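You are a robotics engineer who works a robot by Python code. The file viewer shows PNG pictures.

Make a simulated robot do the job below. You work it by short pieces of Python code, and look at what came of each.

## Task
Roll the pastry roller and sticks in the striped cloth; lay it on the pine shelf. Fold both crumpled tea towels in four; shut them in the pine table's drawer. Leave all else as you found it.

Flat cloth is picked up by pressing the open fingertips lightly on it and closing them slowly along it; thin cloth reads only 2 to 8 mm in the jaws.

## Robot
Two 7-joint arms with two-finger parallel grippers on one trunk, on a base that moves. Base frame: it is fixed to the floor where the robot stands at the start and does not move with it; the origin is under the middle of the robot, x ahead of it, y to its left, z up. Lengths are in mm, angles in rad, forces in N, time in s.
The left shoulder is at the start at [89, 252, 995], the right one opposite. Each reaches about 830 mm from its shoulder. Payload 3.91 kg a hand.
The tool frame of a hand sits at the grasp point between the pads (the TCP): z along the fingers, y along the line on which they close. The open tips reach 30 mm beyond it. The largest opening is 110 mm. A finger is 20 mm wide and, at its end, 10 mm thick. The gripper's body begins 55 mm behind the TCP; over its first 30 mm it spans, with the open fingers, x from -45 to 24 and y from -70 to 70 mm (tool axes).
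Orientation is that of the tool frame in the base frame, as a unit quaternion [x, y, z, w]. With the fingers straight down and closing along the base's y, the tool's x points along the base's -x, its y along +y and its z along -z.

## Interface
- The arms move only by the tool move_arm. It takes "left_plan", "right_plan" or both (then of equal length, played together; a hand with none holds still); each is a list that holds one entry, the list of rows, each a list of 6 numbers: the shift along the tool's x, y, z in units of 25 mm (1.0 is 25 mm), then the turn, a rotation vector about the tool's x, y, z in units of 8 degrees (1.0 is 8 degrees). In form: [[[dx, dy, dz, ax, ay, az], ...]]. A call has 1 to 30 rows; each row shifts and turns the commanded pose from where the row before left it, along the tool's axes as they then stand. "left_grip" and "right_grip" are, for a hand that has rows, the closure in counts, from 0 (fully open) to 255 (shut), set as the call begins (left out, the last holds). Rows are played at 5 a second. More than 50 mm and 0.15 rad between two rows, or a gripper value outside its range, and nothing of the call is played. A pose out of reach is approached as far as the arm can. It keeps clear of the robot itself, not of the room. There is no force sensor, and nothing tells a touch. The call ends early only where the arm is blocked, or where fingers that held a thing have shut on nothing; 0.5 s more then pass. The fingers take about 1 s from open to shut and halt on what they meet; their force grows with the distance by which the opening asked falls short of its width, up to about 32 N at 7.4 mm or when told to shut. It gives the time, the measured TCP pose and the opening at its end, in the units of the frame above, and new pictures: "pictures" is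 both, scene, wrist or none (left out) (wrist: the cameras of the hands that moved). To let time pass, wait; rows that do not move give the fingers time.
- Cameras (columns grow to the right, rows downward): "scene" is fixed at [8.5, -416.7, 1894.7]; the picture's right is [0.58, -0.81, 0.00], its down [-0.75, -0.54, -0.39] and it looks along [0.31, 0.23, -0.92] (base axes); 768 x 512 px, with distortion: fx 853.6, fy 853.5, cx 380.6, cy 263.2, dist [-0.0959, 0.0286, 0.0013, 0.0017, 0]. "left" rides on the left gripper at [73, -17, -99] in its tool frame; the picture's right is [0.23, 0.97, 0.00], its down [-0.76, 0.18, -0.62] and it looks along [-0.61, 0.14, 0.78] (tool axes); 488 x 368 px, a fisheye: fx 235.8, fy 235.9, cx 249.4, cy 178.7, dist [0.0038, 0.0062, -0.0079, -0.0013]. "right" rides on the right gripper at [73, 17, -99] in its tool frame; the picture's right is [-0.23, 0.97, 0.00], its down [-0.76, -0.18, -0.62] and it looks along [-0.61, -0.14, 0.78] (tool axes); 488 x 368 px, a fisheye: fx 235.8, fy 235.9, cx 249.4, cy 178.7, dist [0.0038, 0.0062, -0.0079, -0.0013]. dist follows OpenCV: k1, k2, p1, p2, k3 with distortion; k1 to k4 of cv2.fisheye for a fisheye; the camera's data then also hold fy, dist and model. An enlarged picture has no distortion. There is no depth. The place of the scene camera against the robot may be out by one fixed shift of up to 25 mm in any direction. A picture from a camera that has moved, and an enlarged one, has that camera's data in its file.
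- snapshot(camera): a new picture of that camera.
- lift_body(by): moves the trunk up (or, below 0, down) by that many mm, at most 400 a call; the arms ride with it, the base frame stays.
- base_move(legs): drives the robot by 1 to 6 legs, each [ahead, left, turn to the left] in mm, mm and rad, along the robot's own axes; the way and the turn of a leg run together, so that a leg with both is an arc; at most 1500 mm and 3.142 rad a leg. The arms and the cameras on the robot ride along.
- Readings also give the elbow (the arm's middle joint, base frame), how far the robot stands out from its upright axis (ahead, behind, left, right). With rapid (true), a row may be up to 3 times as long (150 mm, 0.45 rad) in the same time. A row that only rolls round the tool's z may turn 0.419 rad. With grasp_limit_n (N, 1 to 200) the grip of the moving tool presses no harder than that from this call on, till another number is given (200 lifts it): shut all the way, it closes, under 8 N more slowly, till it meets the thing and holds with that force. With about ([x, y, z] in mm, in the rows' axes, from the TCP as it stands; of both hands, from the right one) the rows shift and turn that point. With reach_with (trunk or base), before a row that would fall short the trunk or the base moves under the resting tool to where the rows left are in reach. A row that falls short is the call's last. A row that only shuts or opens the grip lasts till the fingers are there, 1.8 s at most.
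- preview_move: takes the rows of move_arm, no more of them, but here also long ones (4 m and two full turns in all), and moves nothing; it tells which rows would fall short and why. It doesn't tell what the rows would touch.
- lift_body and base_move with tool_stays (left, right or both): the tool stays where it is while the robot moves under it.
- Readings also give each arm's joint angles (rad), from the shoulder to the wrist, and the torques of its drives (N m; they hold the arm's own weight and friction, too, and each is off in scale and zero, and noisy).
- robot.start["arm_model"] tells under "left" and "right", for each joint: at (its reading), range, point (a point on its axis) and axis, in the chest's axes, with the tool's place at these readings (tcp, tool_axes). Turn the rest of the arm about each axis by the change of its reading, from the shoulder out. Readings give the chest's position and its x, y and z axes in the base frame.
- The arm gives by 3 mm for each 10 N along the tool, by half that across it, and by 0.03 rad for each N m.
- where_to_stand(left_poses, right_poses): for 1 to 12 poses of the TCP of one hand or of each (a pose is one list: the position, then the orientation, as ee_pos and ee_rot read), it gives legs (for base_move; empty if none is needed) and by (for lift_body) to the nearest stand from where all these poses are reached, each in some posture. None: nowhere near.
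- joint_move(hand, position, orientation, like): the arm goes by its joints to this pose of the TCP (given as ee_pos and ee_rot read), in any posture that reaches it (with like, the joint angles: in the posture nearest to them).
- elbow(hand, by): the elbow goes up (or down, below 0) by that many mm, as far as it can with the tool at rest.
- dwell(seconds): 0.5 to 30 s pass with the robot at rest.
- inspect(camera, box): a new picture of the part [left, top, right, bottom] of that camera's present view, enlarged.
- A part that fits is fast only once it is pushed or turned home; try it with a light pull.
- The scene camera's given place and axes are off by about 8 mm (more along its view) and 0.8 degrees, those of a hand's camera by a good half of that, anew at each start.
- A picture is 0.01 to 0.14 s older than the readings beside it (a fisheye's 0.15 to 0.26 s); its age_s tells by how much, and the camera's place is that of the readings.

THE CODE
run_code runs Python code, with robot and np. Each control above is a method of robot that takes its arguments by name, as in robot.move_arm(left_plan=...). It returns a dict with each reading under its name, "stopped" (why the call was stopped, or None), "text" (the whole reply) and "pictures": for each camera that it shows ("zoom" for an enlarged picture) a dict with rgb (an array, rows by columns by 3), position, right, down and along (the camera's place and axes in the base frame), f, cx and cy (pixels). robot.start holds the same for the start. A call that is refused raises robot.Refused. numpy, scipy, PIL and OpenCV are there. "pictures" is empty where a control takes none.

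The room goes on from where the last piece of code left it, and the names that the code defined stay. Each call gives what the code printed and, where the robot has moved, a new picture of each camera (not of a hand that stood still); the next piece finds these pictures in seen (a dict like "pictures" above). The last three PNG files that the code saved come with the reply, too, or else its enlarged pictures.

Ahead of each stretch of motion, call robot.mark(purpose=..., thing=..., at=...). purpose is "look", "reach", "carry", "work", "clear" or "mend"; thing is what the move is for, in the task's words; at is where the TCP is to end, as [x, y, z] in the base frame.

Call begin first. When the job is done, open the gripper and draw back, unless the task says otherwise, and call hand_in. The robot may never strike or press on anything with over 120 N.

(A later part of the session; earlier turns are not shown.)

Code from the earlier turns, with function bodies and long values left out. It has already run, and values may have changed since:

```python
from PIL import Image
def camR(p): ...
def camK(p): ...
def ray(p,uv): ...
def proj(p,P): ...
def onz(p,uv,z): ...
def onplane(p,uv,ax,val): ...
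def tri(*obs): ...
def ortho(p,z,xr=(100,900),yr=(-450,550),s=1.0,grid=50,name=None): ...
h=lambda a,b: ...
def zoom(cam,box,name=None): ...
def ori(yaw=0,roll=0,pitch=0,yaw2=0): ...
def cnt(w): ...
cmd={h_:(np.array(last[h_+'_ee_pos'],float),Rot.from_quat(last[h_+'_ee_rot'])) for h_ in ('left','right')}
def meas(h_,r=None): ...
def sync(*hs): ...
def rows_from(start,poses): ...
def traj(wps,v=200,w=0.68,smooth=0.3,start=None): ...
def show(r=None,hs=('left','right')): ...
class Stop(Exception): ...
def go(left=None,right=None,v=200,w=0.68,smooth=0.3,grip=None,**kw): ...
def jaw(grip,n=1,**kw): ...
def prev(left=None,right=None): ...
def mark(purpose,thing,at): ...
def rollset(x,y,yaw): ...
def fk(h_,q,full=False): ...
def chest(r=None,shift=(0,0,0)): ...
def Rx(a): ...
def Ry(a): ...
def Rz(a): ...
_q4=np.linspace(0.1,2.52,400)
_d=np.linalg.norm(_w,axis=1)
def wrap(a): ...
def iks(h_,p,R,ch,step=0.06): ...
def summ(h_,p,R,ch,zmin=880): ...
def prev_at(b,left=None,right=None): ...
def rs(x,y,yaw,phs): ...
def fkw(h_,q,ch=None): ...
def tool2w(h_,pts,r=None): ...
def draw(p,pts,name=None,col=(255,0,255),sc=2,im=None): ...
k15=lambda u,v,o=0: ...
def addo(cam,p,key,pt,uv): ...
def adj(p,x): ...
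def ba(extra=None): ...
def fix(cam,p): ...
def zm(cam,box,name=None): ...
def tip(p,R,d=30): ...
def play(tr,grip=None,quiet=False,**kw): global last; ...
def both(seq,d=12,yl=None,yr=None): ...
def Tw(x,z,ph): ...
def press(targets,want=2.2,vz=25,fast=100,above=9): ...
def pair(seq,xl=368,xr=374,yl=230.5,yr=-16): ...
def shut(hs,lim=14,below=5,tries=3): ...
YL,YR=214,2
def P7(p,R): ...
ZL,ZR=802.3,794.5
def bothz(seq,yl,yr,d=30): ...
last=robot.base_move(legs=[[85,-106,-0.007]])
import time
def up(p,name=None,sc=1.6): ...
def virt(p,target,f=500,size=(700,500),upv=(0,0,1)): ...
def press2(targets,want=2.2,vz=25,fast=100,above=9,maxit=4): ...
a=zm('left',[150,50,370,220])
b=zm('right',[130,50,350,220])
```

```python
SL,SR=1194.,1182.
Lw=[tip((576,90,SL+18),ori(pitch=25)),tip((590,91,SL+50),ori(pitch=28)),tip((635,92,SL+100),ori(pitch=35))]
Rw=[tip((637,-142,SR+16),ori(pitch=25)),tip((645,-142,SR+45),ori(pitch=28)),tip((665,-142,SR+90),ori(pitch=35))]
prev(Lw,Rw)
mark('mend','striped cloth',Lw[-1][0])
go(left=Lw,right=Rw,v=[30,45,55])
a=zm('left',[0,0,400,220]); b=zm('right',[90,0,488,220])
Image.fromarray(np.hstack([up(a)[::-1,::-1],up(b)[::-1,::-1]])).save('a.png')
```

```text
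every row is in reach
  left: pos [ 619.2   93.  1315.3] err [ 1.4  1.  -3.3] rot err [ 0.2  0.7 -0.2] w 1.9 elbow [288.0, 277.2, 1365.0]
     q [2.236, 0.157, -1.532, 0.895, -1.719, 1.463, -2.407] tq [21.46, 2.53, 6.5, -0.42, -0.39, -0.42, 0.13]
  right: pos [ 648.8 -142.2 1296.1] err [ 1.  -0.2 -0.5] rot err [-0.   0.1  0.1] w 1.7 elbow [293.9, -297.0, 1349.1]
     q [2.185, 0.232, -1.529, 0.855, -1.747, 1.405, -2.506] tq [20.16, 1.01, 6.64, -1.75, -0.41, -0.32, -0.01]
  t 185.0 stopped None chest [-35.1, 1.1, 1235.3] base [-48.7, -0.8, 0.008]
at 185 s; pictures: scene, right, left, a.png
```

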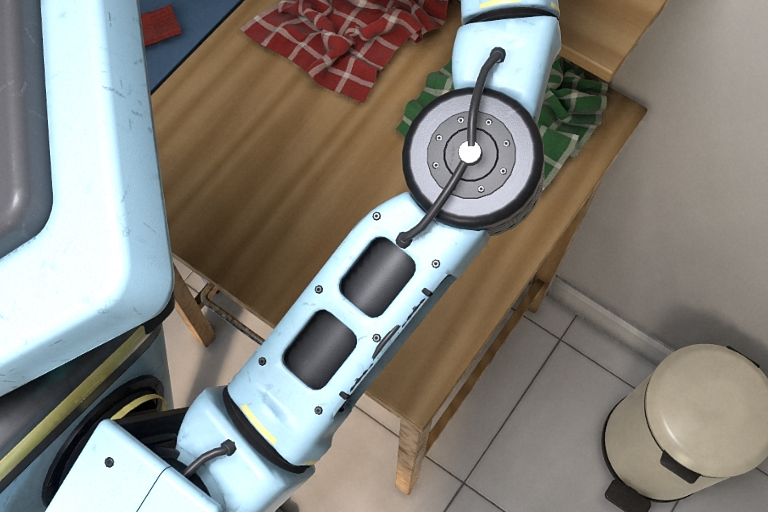

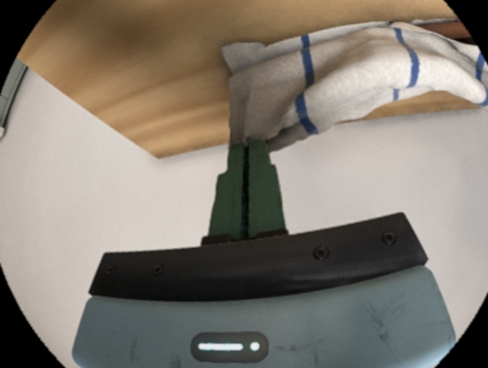

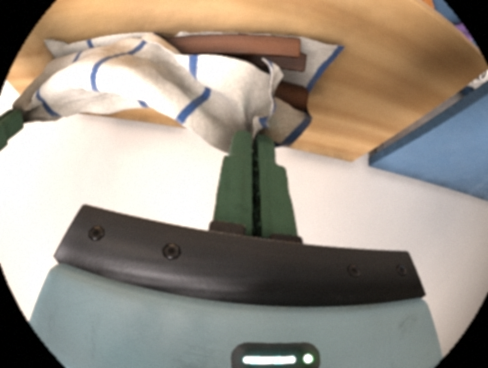

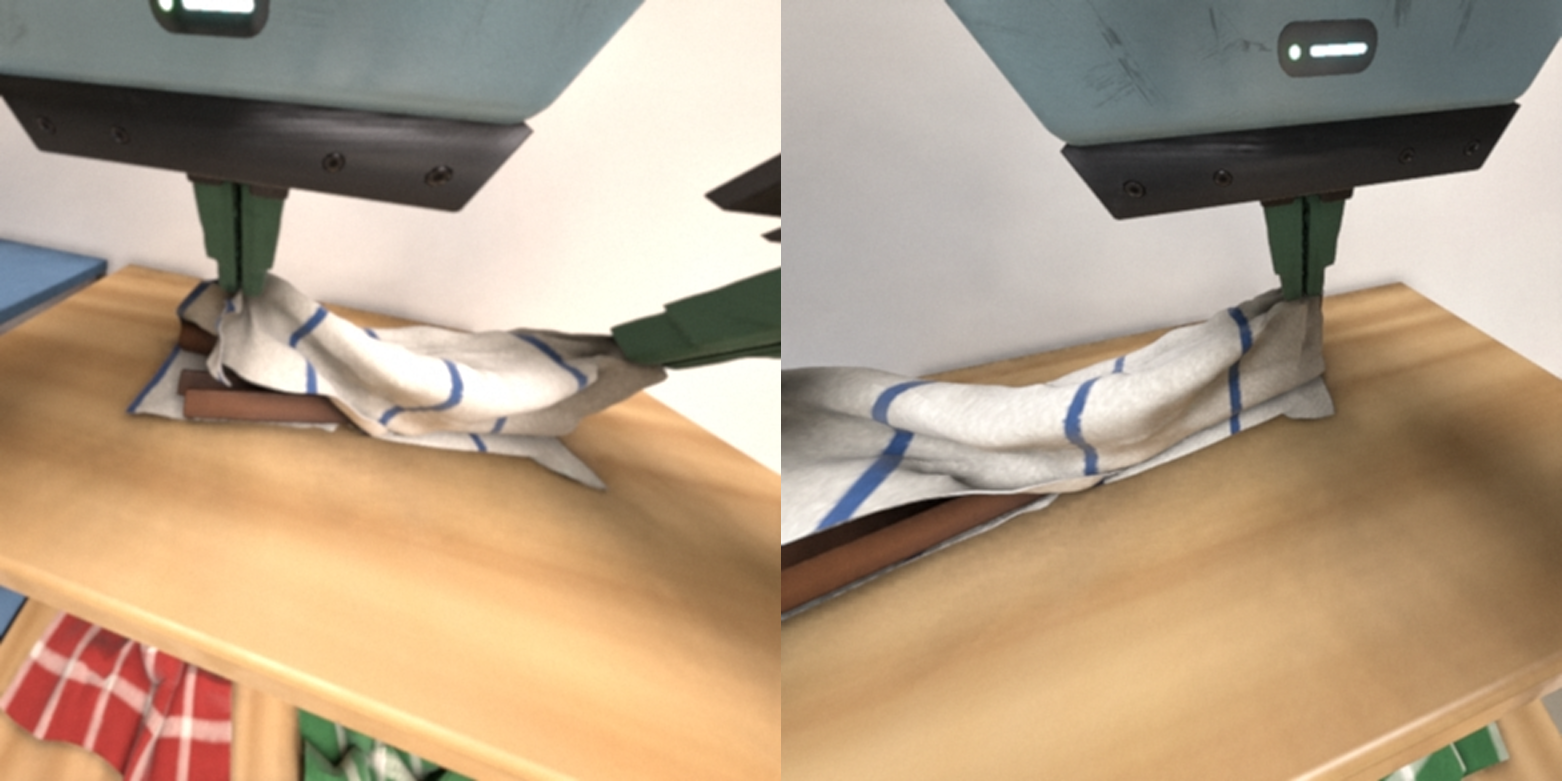

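```python
Lw=[tip((655,102,SL+150),ori(pitch=45)),tip((660,106,SL+235),ori(pitch=56))]
Rw=[tip((668,-142,SR+135),ori(pitch=45)),tip((668,-142,SR+222),ori(pitch=56))]
prev(Lw,Rw)
mark('mend','striped cloth',Lw[-1][0])
go(left=Lw,right=Rw,v=[45,35])
a=zm('left',[0,0,400,220]); b=zm('right',[90,0,488,220])
Image.fromarray(np.hstack([up(a)[::-1,::-1],up(b)[::-1,::-1]])).save('a.png')
```

```text
every row is in reach
  left: pos [ 638.4  106.3 1442.2] err [ 3.3  0.3 -3.6] rot err [ 0.2  0.7 -0. ] w 1.9 elbow [265.9, 274.1, 1406.9]
     q [2.375, 0.15, -1.525, 0.826, -1.862, 1.283, -2.438] tq [20.64, 1.85, 6.14, -0.8, -0.52, -0.53, 0.08]
  right: pos [ 644.7 -142.  1419.8] err [ 1.6  0.  -1. ] rot err [-0.1  0.1 -0.1] w 1.7 elbow [271.2, -315.8, 1390.9]
     q [2.33, 0.288, -1.518, 0.983, -1.911, 1.26, -2.403] tq [19.14, 1.01, 6.89, -2.44, -0.57, -0.54, 0.0]
  t 189.2 stopped None chest [-35.2, 1.1, 1235.3] base [-48.7, -0.7, 0.008]
at 189 s; pictures: scene, right, left, a.png
```

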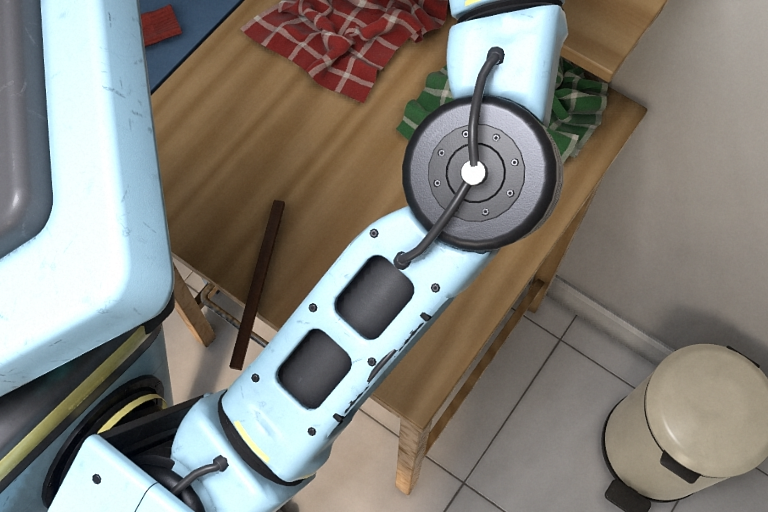

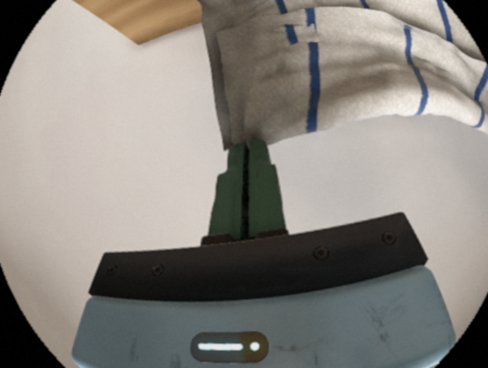

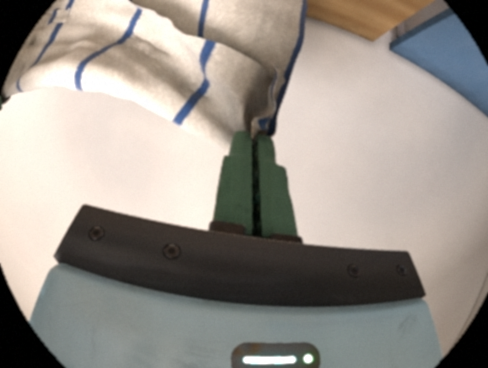

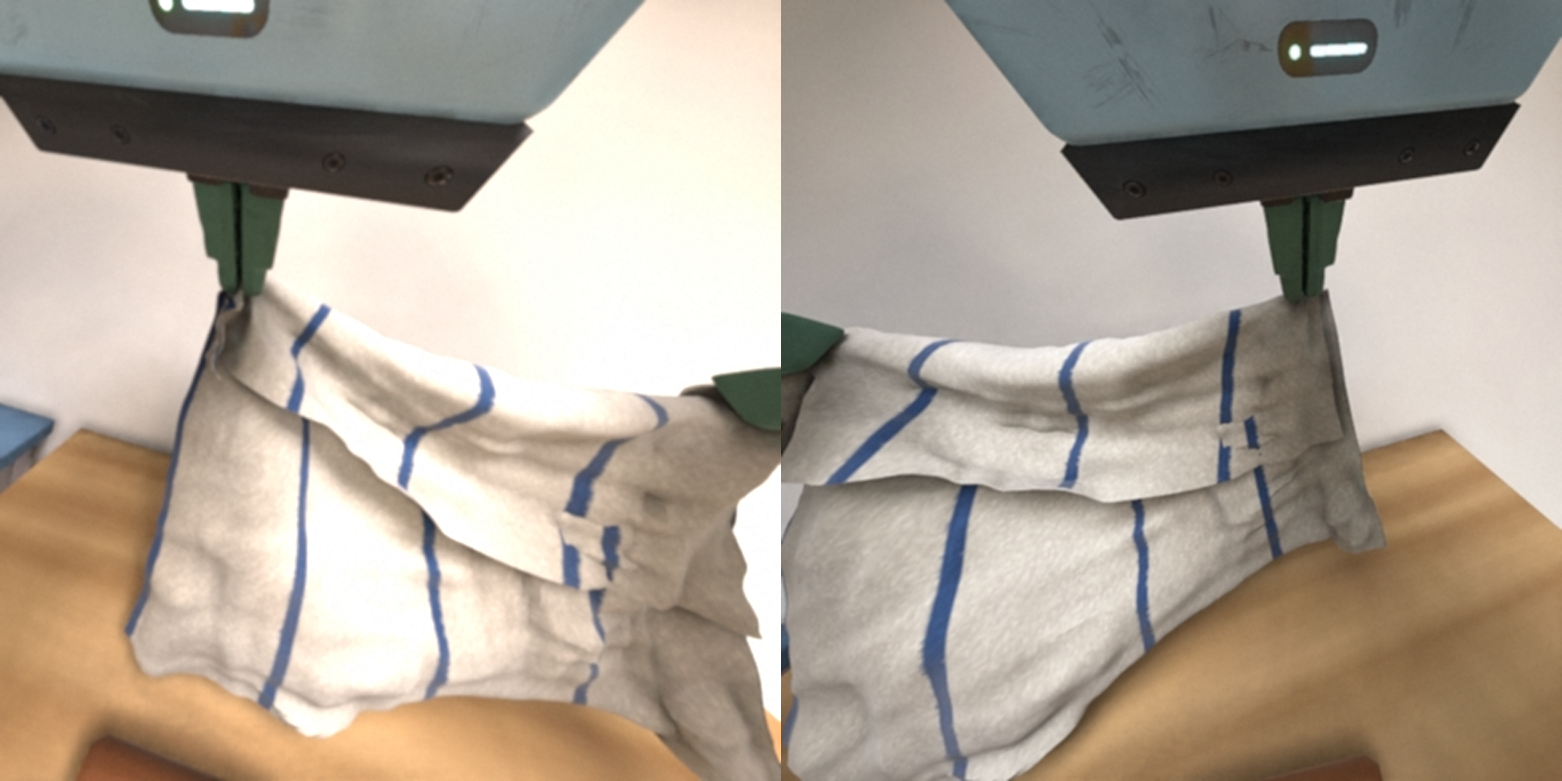

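```python
time.sleep(1.0)
s=robot.snapshot(camera='scene')['pictures']['scene']; Image.fromarray(s['rgb']).save('s.png')
a=zm('left',[0,0,488,120]); b=zm('right',[0,0,488,120])
Image.fromarray(np.hstack([up(a)[::-1,::-1],up(b)[::-1,::-1]])).save('a.png')
S5=zm('scene',[130,150,430,450],'s2.png')
```

```text
at 192 s; pictures: s.png, a.png, s2.png
```

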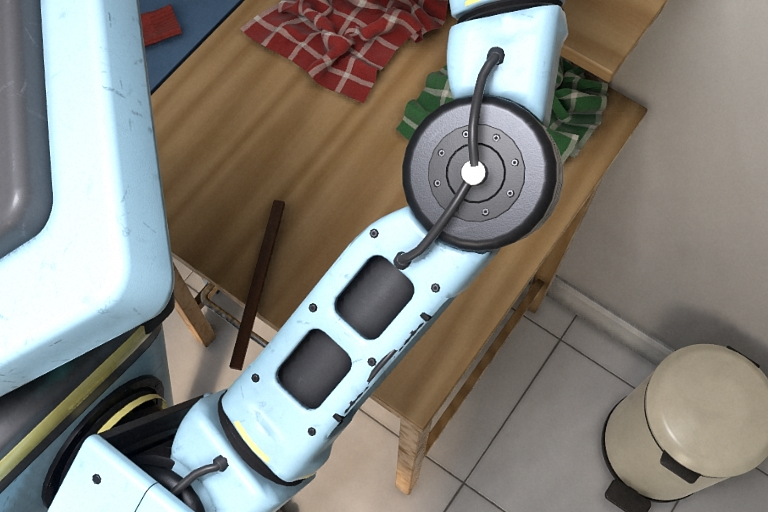

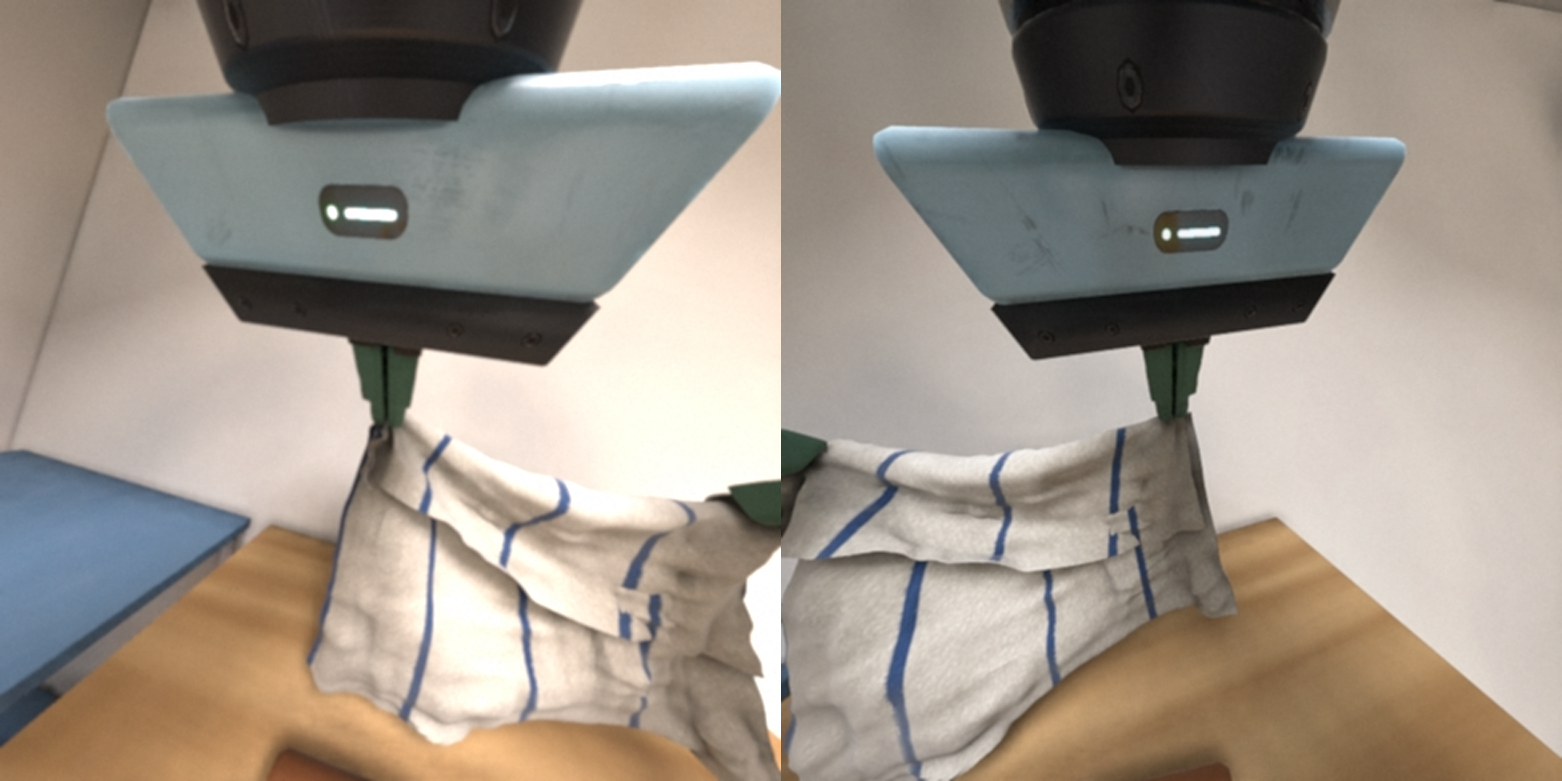

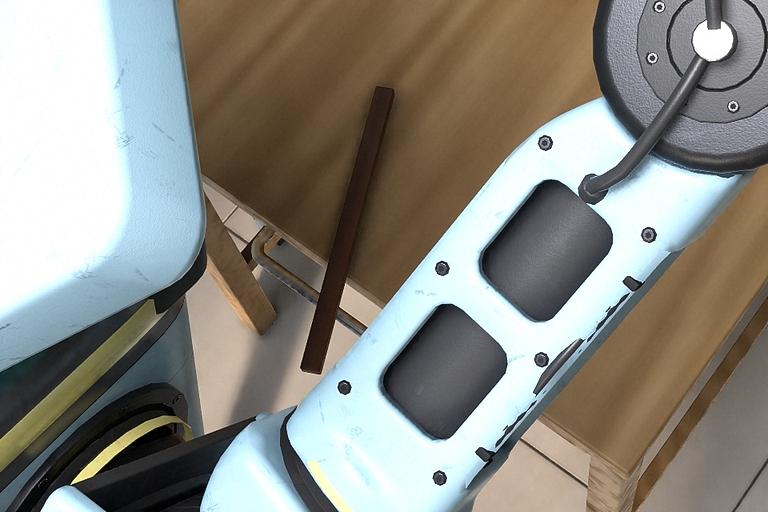

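```python
u16=lambda u,v,o=0:(487-((u-o+.5)/1.6-.5),487-((v+.5)/1.6-.5))
print('roller rear',onz(a,[u16(285,750),u16(380,772)],SL+25).round(0),onz(b,[u16(1225,767,781)],SR+25).round(0))
print('stick',onz(S5,[(385,88),(312,372)],807).round(0))
print('cloth bottom',tri((a,u16(440,742)),(b,u16(915,775,781))),tri((a,u16(640,725)),(b,u16(1152,616,781))))
Lw=[tip((660,106,SL+300),ori(pitch=66)),tip((480,106,SL+305),ori(pitch=42))]
Rw=[tip((668,-142,SR+290),ori(pitch=66)),tip((480,-142,SR+295),ori(pitch=42))]
prev(Lw,Rw)
```

```text
roller rear [[ 640.  128. 1219.]
 [ 646.   71. 1219.]] [[ 635. -131. 1207.]]
stick [[372.  27. 807.]
 [144. -80. 807.]]
cloth bottom (array([ 657.1,   36.3, 1231.9]), [0.7, 0.7]) (array([ 682.2,  -99. , 1247.4]), [2.3, 2.3])
every row is in reach
at 192 s; pictures: scene
```

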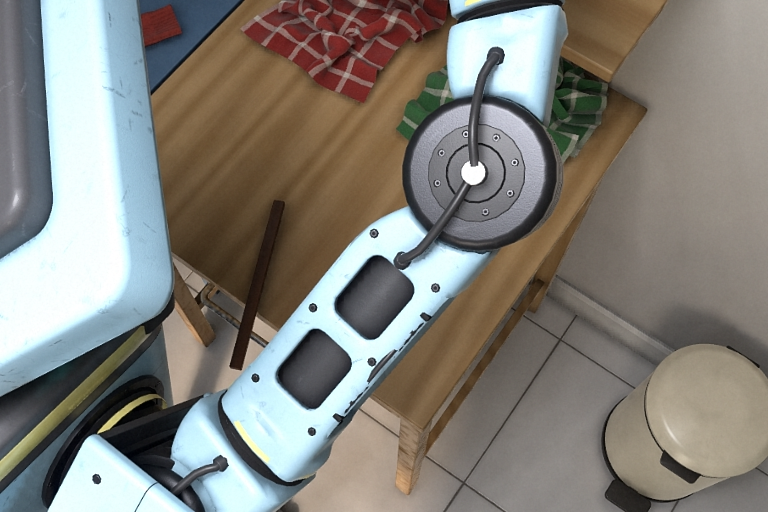

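```python
from PIL import Image
show()
s=robot.snapshot(camera='scene')
Image.fromarray(s['pictures']['scene']['rgb']).save('s.png')
l=robot.snapshot(camera='left')
Image.fromarray(l['pictures']['left']['rgb']).save('l.png')
r=robot.snapshot(camera='right')
Image.fromarray(r['pictures']['right']['rgb']).save('r.png')
print(s['text'])
```

```text
  left: pos [ 638.4  106.3 1442.2] err [ 3.3  0.3 -3.6] rot err [ 0.2  0.7 -0. ] w 1.9 elbow [265.9, 274.1, 1406.9]
     q [2.375, 0.15, -1.525, 0.826, -1.862, 1.283, -2.438] tq [20.64, 1.85, 6.14, -0.8, -0.52, -0.53, 0.08]
  right: pos [ 644.7 -142.  1419.8] err [ 1.6  0.  -1. ] rot err [-0.1  0.1 -0.1] w 1.7 elbow [271.2, -315.8, 1390.9]
     q [2.33, 0.288, -1.518, 0.983, -1.911, 1.26, -2.403] tq [19.14, 1.01, 6.89, -2.44, -0.57, -0.54, 0.0]
  t 189.2 stopped None chest [-35.2, 1.1, 1235.3] base [-48.7, -0.7, 0.008]
taken
at 192 s; pictures: s.png, l.png, r.png
```

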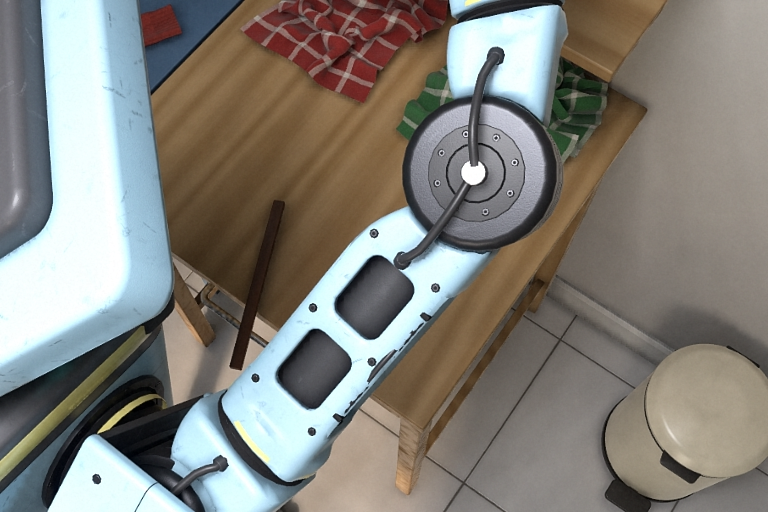

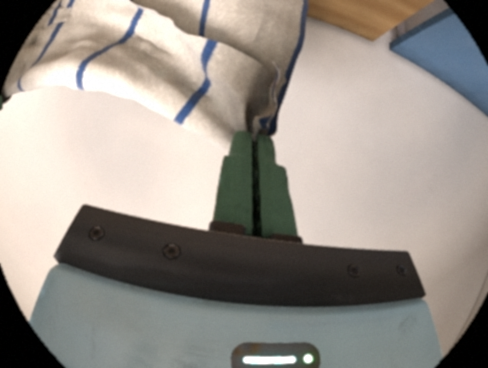

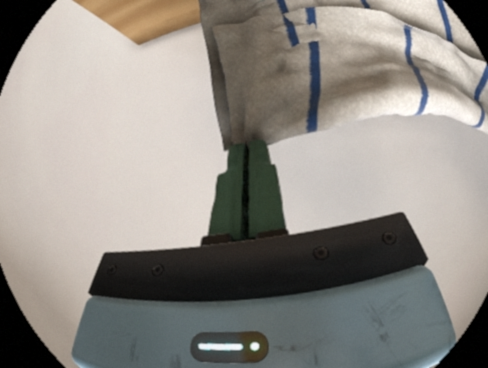

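```python
print(Lw,Rw)
print(SL,SR,ZL,ZR,YL,YR)
print(prev(Lw,Rw))
```

```text
[(array([ 632.59363627,  106.        , 1506.20209929]), Rotation.from_matrix(array([[-0.40673664,  0.        ,  0.91354546],
                            [ 0.        ,  1.        ,  0.        ],
                            [-0.91354546,  0.        , -0.40673664]]))), (array([ 459.92608181,  106.        , 1521.29434476]), Rotation.from_matrix(array([[-0.74314483,  0.        ,  0.66913061],
                            [ 0.        ,  1.        ,  0.        ],
                            [-0.66913061,  0.        , -0.74314483]])))] [(array([ 640.59363627, -142.        , 1484.20209929]), Rotation.from_matrix(array([[-0.40673664,  0.        ,  0.91354546],
                            [ 0.        ,  1.        ,  0.        ],
                            [-0.91354546,  0.        , -0.40673664]]))), (array([ 459.92608181, -142.        , 1499.29434476]), Rotation.from_matrix(array([[-0.74314483,  0.        ,  0.66913061],
                            [ 0.        ,  1.        ,  0.        ],
                            [-0.66913061,  0.        , -0.74314483]])))]
1194.0 1182.0 802.3 794.5 214 2
every row is in reach
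{'stopped': None, 'text': 'every row is in reach', 'every row is in reach': '', 'pictures': {}}
at 192 s; pictures: scene
```

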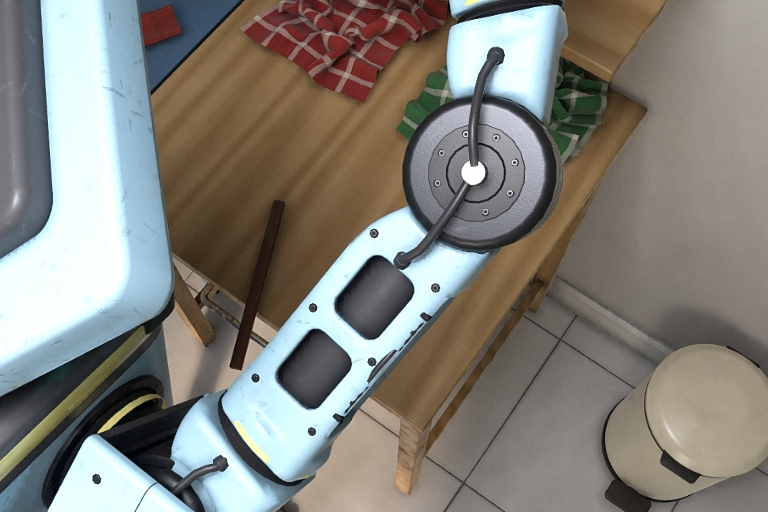

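```python
mark('mend','striped cloth',Lw[-1][0])
go(left=Lw,right=Rw,v=[90,120],w=0.5)
show()
```

```text
left: pos [ 463.8  106.5 1518.5] err [ 3.9  0.5 -2.8] rot err [-0.   0.3 -0.3] w 1.9 elbow [210.1, 313.0, 1469.0]
     q [2.618, 0.265, -1.401, 1.108, -1.593, 1.763, -2.3] tq [15.97, 1.43, 5.79, -2.29, -0.43, -0.35, 0.16]
  right: pos [ 461.1 -141.8 1497.3] err [ 1.2  0.2 -2. ] rot err [-0.1  0.1 -0. ] w 1.7 elbow [212.0, -355.1, 1452.1]
     q [2.58, 0.408, -1.389, 1.29, -1.607, 1.765, -2.262] tq [14.11, 0.1, 6.49, -3.79, -0.48, -0.24, -0.01]
  t 194.6 stopped None chest [-35.2, 1.3, 1235.3] base [-48.7, -0.7, 0.008]
  left: pos [ 463.8  106.5 1518.5] err [ 3.9  0.5 -2.8] rot err [-0.   0.3 -0.3] w 1.9 elbow [210.1, 313.0, 1469.0]
     q [2.618, 0.265, -1.401, 1.108, -1.593, 1.763, -2.3] tq [15.97, 1.43, 5.79, -2.29, -0.43, -0.35, 0.16]
  right: pos [ 461.1 -141.8 1497.3] err [ 1.2  0.2 -2. ] rot err [-0.1  0.1 -0. ] w 1.7 elbow [212.0, -355.1, 1452.1]
     q [2.58, 0.408, -1.389, 1.29, -1.607, 1.765, -2.262] tq [14.11, 0.1, 6.49, -3.79, -0.48, -0.24, -0.01]
  t 194.6 stopped None chest [-35.2, 1.3, 1235.3] base [-48.7, -0.7, 0.008]
at 195 s; pictures: scene, right, left
```

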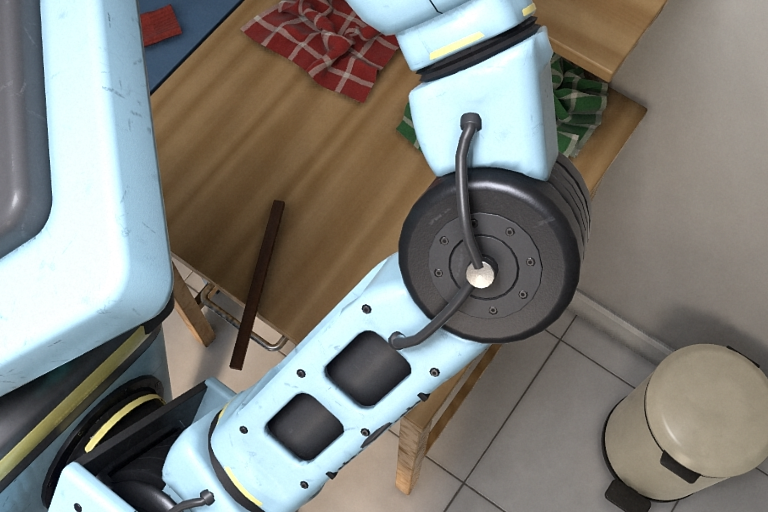

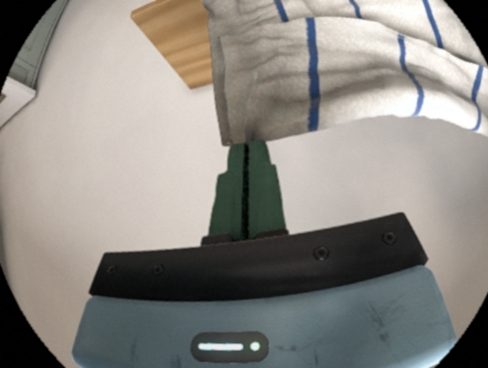

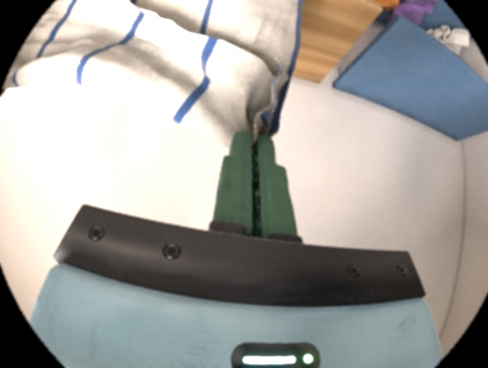

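```python
a=zm('right',[0,0,488,200],'a.png')
b=zm('left',[0,0,488,200],'b.png')
c=zm('scene',[380,0,768,260],'c.png')
```

```text
at 197 s; pictures: a.png, b.png, c.png
```

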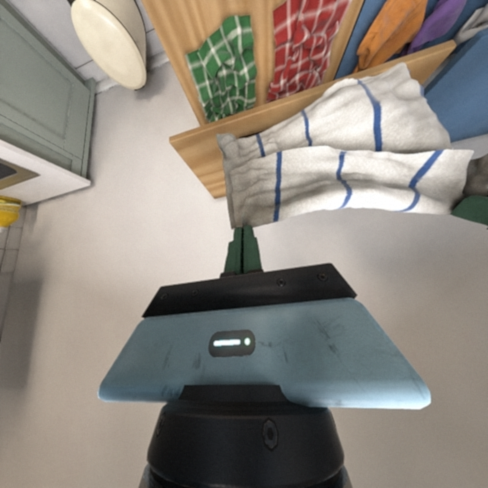

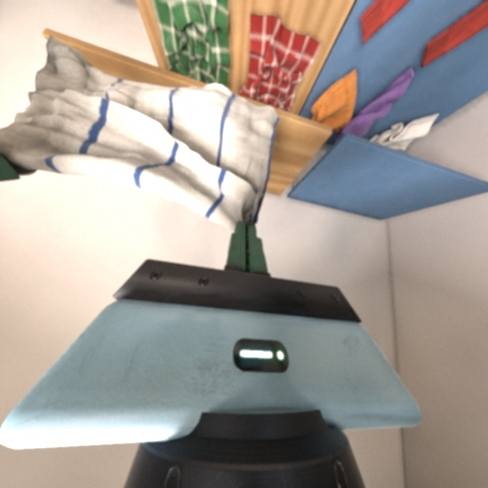

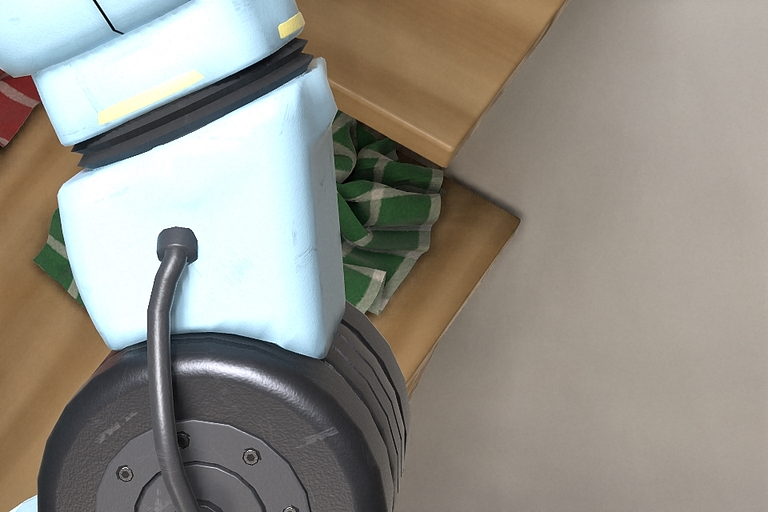

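```python
print(tri((a,(218,135)),(b,(50,40))))
print(tri((a,(405,65)),(b,(277,110))))
```

```text
(array([ 480.1, -158.2, 1315.1]), [0.0, 0.0])
(array([ 503.2,  132.6, 1263.8]), [1.8, 1.8])
at 197 s; pictures: none, as the robot has not moved
```

```python
show()
yl,yr=112,-144
seq=[ # x, hL, hR, pitch
 (455,480,425,42),
 (500,265,205,40),
 (545,232,172,38),
 (510,205,148,33),
 (430,120,70,15),
 (405,45,30,5),
 (400,18,18,0)]
Lw=[tip((x,yl,ZL+hl),ori(pitch=p)) for x,hl,hr,p in seq]
Rw=[tip((x+ (0 if i<4 else 10),yr,ZR+hr),ori(pitch=p)) for i,(x,hl,hr,p) in enumerate(seq)]
prev(Lw,Rw)
ch=chest()
for (p,R),(p2,R2) in zip(Lw,Rw):
    print(summ('left',p,R,ch),'|',summ('right',p2,R2,ch))
for P in [(535,140,833),(260,140,833),(260,140,1150)]:
    print(P,summ('left',P,ori(),ch))
print(summ('right',(270,-21,830),ori(yaw=25),ch))
```

```text
left: pos [ 463.8  106.5 1518.5] err [ 3.9  0.5 -2.8] rot err [-0.   0.3 -0.3] w 1.9 elbow [210.1, 313.0, 1469.0]
     q [2.618, 0.265, -1.401, 1.108, -1.593, 1.763, -2.3] tq [15.97, 1.43, 5.79, -2.29, -0.43, -0.35, 0.16]
  right: pos [ 461.1 -141.8 1497.3] err [ 1.2  0.2 -2. ] rot err [-0.1  0.1 -0. ] w 1.7 elbow [212.0, -355.1, 1452.1]
     q [2.58, 0.408, -1.389, 1.29, -1.607, 1.765, -2.262] tq [14.11, 0.1, 6.49, -3.79, -0.48, -0.24, -0.01]
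  t 194.6 stopped None chest [-35.2, 1.3, 1235.3] base [-48.7, -0.7, 0.008]
every row is in reach
Traceback (most recent call last):
  File "code78", line 17, in <module>
    print(summ('left',p,R,ch),'|',summ('right',p2,R2,ch))
          ~~~~^^^^^^^^^^^^^^^
  File "code10", line 38, in summ
    s_=[x for x in iks(h_,p,R,ch) if x[1][2]>zmin and x[0][5]>0]
                   ~~~^^^^^^^^^^^
  File "code10", line 14, in iks
    q4=np.interp(-d,-_d[_i:],_q4[_i:]); w0=np.array([30,0,-333.])+Ry(-q4)@np.array([-30,0,-307.]); out=[]
                     ~~^^^^^
TypeError: slice indices must be integers or None or have an __index__ method
at 197 s; pictures: scene
```

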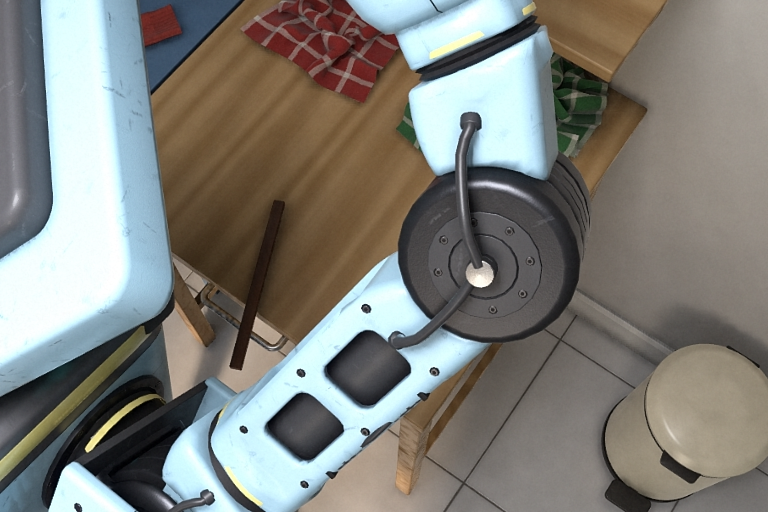

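```python
import inspect as insp
_i=int(np.argmax(_d)); print(_i,_d[_i],_q4[_i])
ch=chest()
for (p,R),(p2,R2) in zip(Lw,Rw):
    print(summ('left',p,R,ch),'|',summ('right',p2,R2,ch))
for P in [(535,140,833),(260,140,833),(260,140,1150)]:
    print(P,summ('left',P,ori(),ch))
print(summ('right',(270,-21,830),ori(yaw=25),ch))
print(last['text'])
```

```text
14 642.810494361485 0.1849122807017544
mg 0.49 q [ 2.4  0.6 -1.6  1.9 -1.7  1.5 -1.8] E [ 227.  406. 1400.] Ez 1282..1504 | mg 0.57 q [ 2.4  0.7 -1.7  2.1 -1.8  1.4 -1.7] E [ 220. -440. 1375.] Ez 1219..1500
mg 0.71 q [ 2.1  0.5 -1.8  2.  -2.1  1.3 -1.6] E [ 275.  403. 1295.] Ez 1035..1456 | mg 0.55 q [ 2.   0.6 -2.   2.  -2.3  1.2 -1.5] E [ 270. -418. 1278.] Ez 1004..1398
mg 0.71 q [ 2.   0.5 -1.8  1.8 -2.1  1.2 -1.7] E [ 287.  388. 1271.] Ez 1036..1416 | mg 0.58 q [ 1.9  0.6 -2.   1.8 -2.3  1.1 -1.6] E [ 282. -404. 1245.] Ez 1007..1363
mg 0.73 q [ 1.9  0.5 -1.8  1.9 -2.1  1.2 -1.7] E [ 285.  394. 1260.] Ez 1019..1413 | mg 0.61 q [ 1.9  0.6 -2.   1.9 -2.2  1.1 -1.6] E [ 279. -410. 1236.] Ez 984..1358
mg 0.73 q [ 1.8  0.5 -1.8  1.9 -1.9  1.3 -1.7] E [ 285.  396. 1217.] Ez 982..1374 | mg 0.77 q [ 1.6  0.6 -1.8  1.8 -2.1  1.2 -1.8] E [ 268. -416. 1166.] Ez 946..1318
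mg 0.73 q [ 1.6  0.5 -1.8  1.7 -1.9  1.3 -1.8] E [ 280.  388. 1156.] Ez 946..1311 | mg 0.78 q [ 1.6  0.6 -1.8  1.7 -1.9  1.2 -1.9] E [ 269. -406. 1146.] Ez 943..1287
mg 0.74 q [ 1.5  0.5 -1.8  1.6 -1.9  1.3 -1.9] E [ 280.  378. 1140.] Ez 941..1284 | mg 0.77 q [ 1.5  0.5 -1.8  1.6 -1.9  1.2 -2. ] E [ 271. -398. 1140.] Ez 940..1275
(535, 140, 833) mg 0.58 q [ 1.6  0.2 -1.8  0.9 -1.6  1.2 -2.4] E [ 302.  303. 1143.] Ez 1020..1209
(260, 140, 833) mg 0.68 q [ 1.4  0.7 -1.8  2.1 -2.1  1.3 -1.6] E [ 238.  435. 1112.] Ez 922..1268
(260, 140, 1150) mg 0.57 q [ 2.4  0.7 -1.8  2.3 -1.1  1.4 -1.6] E [ 217.  444. 1375.] Ez 1216..1503
mg 0.67 q [ 1.5  0.3 -1.9  1.9 -2.   1.3 -1.8] E [ 293. -313. 1115.] Ez 917..1288
t: 194.6
left_ee_pos: [463.8, 106.5, 1518.5]
left_ee_rot: [0.002, 0.935, -0.001, 0.356]
left_width: 1.9
left_joint angles: [2.618, 0.265, -1.401, 1.108, -1.593, 1.763, -2.3]
left_joint torques: [15.97, 1.43, 5.79, -2.29, -0.43, -0.35, 0.16]
left_elbow: [210.1, 313.0, 1469.0]
right_ee_pos: [461.1, -141.8, 1497.3]
right_ee_rot: [0.0, 0.934, -0.001, 0.358]
right_width: 1.7
right_joint angles: [2.58, 0.408, -1.389, 1.29, -1.607, 1.765, -2.262]
right_joint torques: [14.11, 0.1, 6.49, -3.79, -0.48, -0.24, -0.01]
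right_elbow: [212.0, -355.1, 1452.1]
left joints allow a turn about the tool's z of: [0.698, -5.236]
right joints allow a turn about the tool's z of: [5.236, -0.698]
trunk travel left (down, up): [-484.0, 31.0]
robot x, y, heading: [-48.7, -0.7, 0.008]
stands out: [540.0, 280.0, 380.0, 430.0]
chest position: [-35.2, 1.3, 1235.3]
chest axes: [[0.9684, 0.0034, -0.2494], [-0.0035, 1.0, -0.0002], [0.2494, 0.001, 0.9684]]
at 197 s; pictures: none, as the robot has not moved
```

```python
mark('mend','striped cloth',Lw[-1][0])
go(left=Lw[:2],right=Rw[:2],v=[220,180],w=0.5)
```

```text
left: pos [ 480.8  112.9 1088.8] err [ 0.1  0.9 -1.5] rot err [0.2 0.4 0.1] w 1.9 elbow [276.0, 405.0, 1282.9]
     q [2.019, 0.559, -1.789, 1.977, -2.161, 1.328, -1.604] tq [17.53, 0.72, 9.09, 0.01, -0.55, 0.01, 0.1]
  right: pos [ 481.9 -143.1 1021.2] err [ 1.2  0.9 -1.3] rot err [0.1 0.1 0. ] w 1.7 elbow [267.0, -429.1, 1238.1]
     q [1.874, 0.653, -1.836, 2.004, -2.349, 1.257, -1.583] tq [15.8, 0.2, 9.3, -0.84, -0.55, 0.08, -0.03]
  t 200.5 stopped None chest [-35.8, 1.1, 1236.1] base [-48.7, -0.8, 0.008]
at 200 s; pictures: scene, right, left
```

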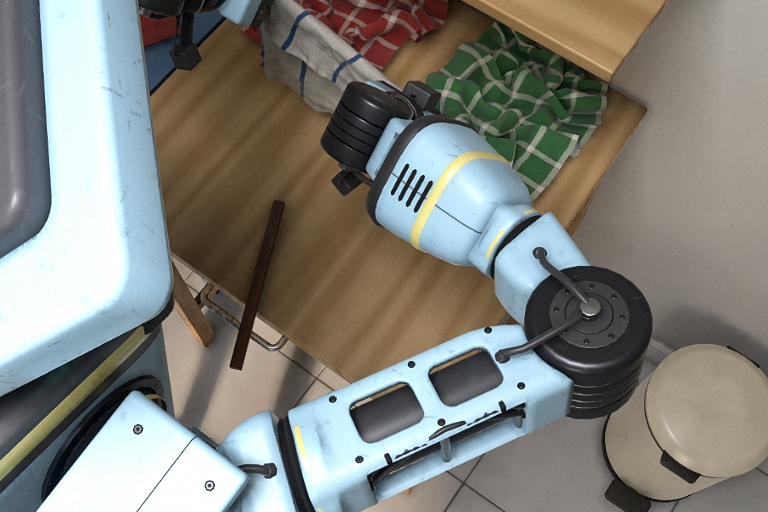

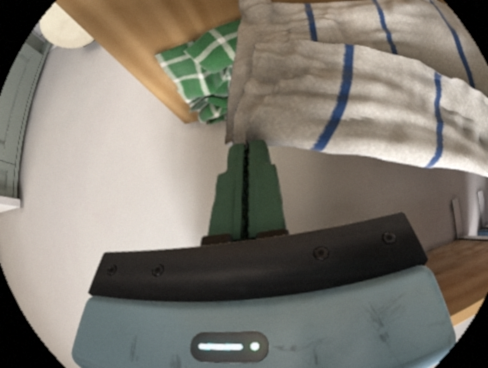

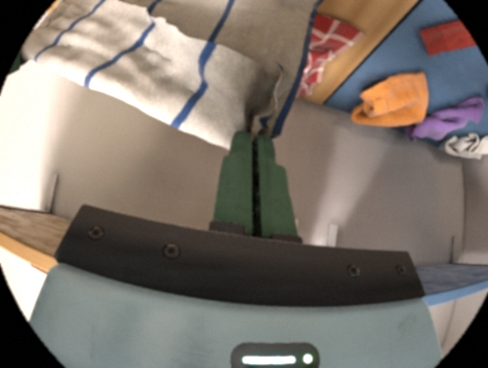

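```python
A_=zm('right',[0,0,488,200],'a.png')
B_=zm('left',[0,0,488,200],'b.png')
C_=zm('scene',[220,0,480,174],'c.png')
```

```text
at 202 s; pictures: a.png, b.png, c.png
```

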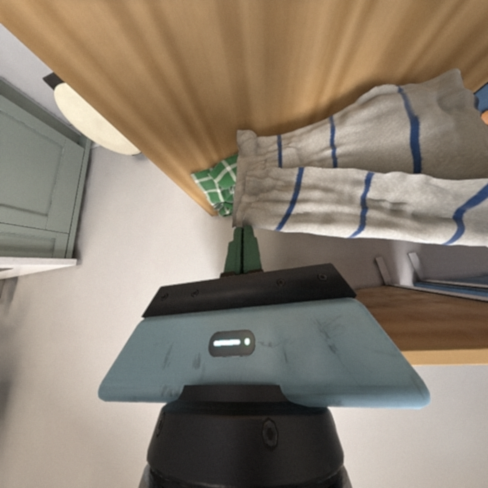

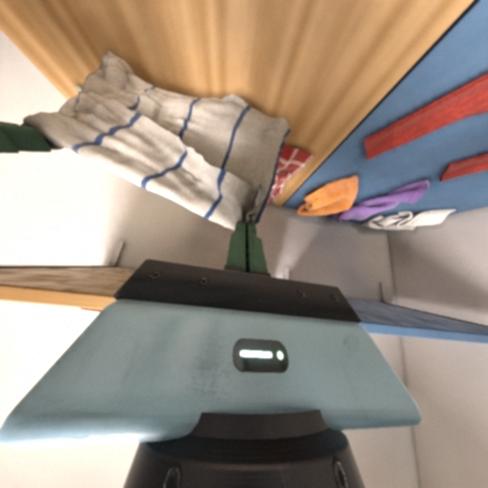

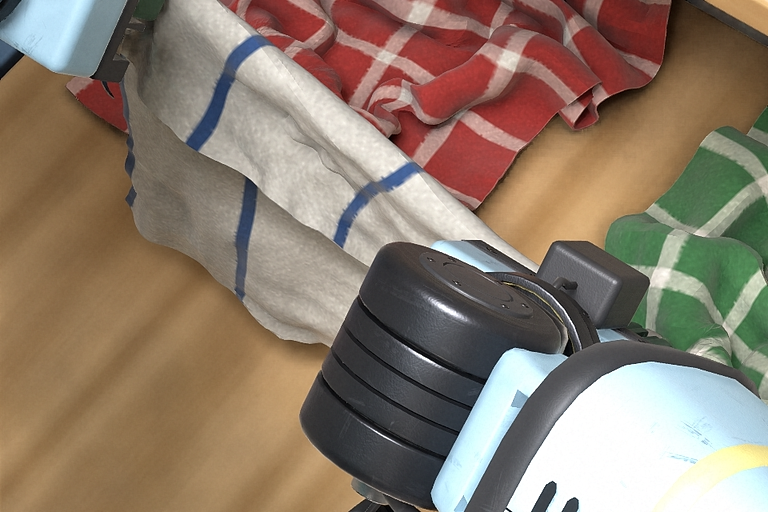

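```python
print('R corner',tri((A_,(238,130)),(B_,(109,51))))
print('L corner',tri((A_,(459,68)),(B_,(288,121))))
print('stripe3',tri((A_,(400,86)),(B_,(248,105)),(C_,(242,298))))
print('stripe2',tri((A_,(332,116)),(B_,(198,98))))
print('stripe1',tri((A_,(279,135)),(B_,(153,87))))
print('short corner R', onplane(A_,(247,163),(500,0,0),(1,0,0)) if 0 else '')
```

```text
R corner (array([ 509.7, -127.7,  822.2]), [3.6, 3.6])
L corner (array([512.2, 166. , 835.6]), [3.0, 3.0])
stripe3 (array([505.4,  89.3, 844.3]), [3.6, 2.5, 1.3])
stripe2 (array([511.5,   8.5, 851.6]), [4.2, 4.2])
stripe1 (array([519.2, -64.8, 846.4]), [4.3, 4.3])
short corner R
at 202 s; pictures: none, as the robot has not moved
```

```python
seq=[(538,238,188,38),(505,205,155,33),(432,120,72,15),(410,45,32,5),(405,20,20,0)]
Lw=[tip((x,yl,ZL+hl),ori(pitch=p)) for x,hl,hr,p in seq]
Rw=[tip((x+ (0 if i<2 else 6),yr,ZR+hr),ori(pitch=p)) for i,(x,hl,hr,p) in enumerate(seq)]
mark('mend','striped cloth',Lw[-1][0])
go(left=Lw,right=Rw,v=[90,90,130,110,80],w=0.5)
```

```text
left: pos [402.8 114.3 851.1] err [-2.2  2.3 -1.2] rot err [ 0.2  0.7 -0.2] w 1.9 elbow [288.2, 372.1, 1161.8]
     q [1.632, 0.447, -1.89, 1.63, -1.77, 1.194, -1.901] tq [18.31, 0.86, 8.05, 2.2, -0.08, -0.1, 0.09]
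  right: pos [ 412.9 -143.7  843.2] err [ 1.9  0.3 -1.3] rot err [ 0.1  0.1 -0.1] w 1.7 elbow [280.0, -391.9, 1158.7]
     q [1.616, 0.525, -1.887, 1.628, -1.787, 1.169, -1.96] tq [16.8, 0.75, 8.41, 0.23, -0.12, 0.03, 0.0]
  t 205.9 stopped None chest [-35.3, 1.1, 1235.5] base [-48.7, -0.7, 0.008]
at 206 s; pictures: scene, right, left
```

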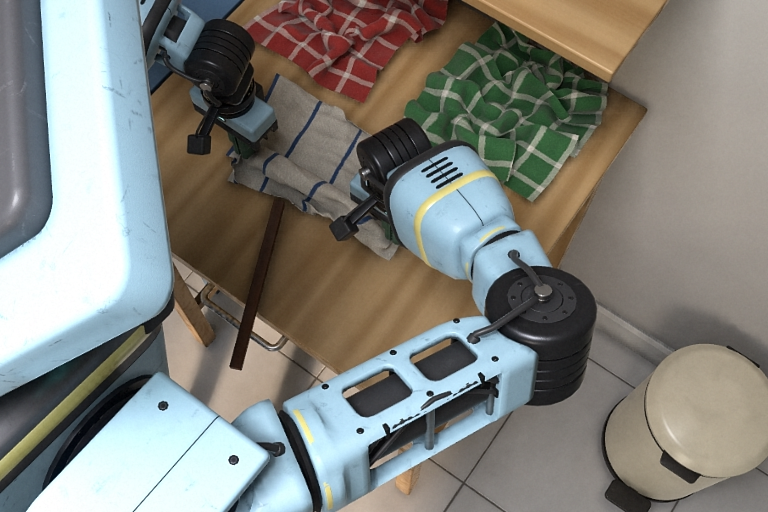

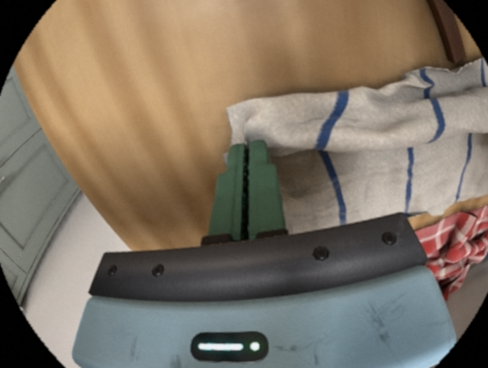

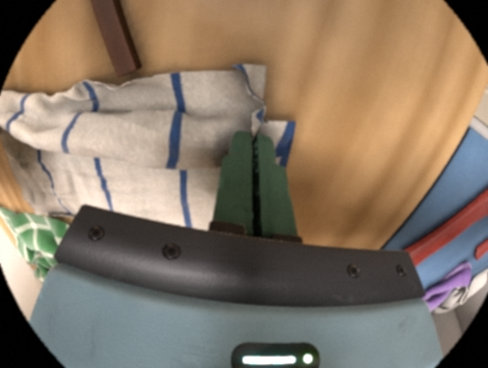

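```python
A_=zm('right',[170,50,400,240],'a.png')
B_=zm('left',[100,30,330,220],'b.png')
C_=zm('scene',[190,60,490,280],'c.png')
```

```text
at 206 s; pictures: a.png, b.png, c.png
```

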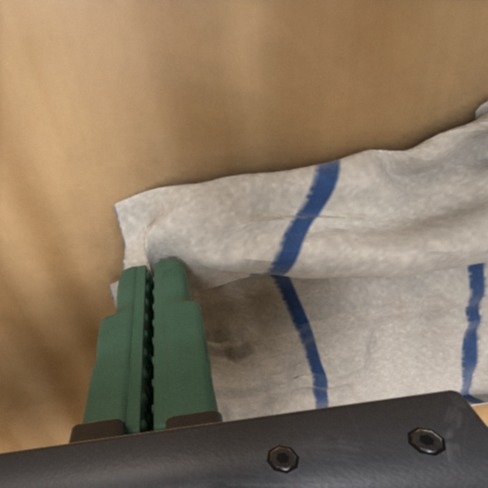

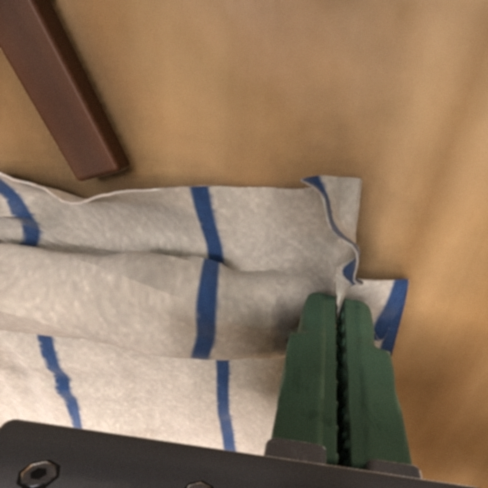

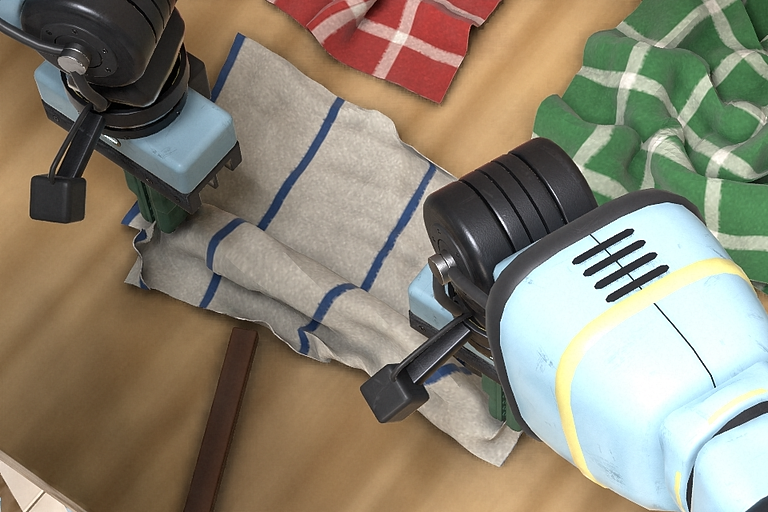

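```python
S_=zm('scene',[130,40,520,400],'c.png')
ortho(S_,799,(120,620),(-250,250),1.6,50,'o.png')
print('far L',onz(C_,(240,34),798),'near L',onz(C_,(125,281),798),onz(B_,(360,179),804),'near R',onz(C_,(500,466),798),onz(A_,(115,205),797))
print('stick end',onz(C_,(245,328),807),onz(B_,(98,172),812))
```

```text
far L [[547.06457338 170.57694718 798.        ]] near L [[357.70172922 113.78258844 798.        ]] [[357.00056852 113.36444774 804.        ]] near R [[ 391.23581401 -152.66038039  798.        ]] [[ 385.45018969 -152.41663385  797.        ]]
stick end [[372.39566027  27.67438865 807.        ]] [[371.2906254   32.36733277 812.        ]]
at 206 s; pictures: c.png, o.png
```

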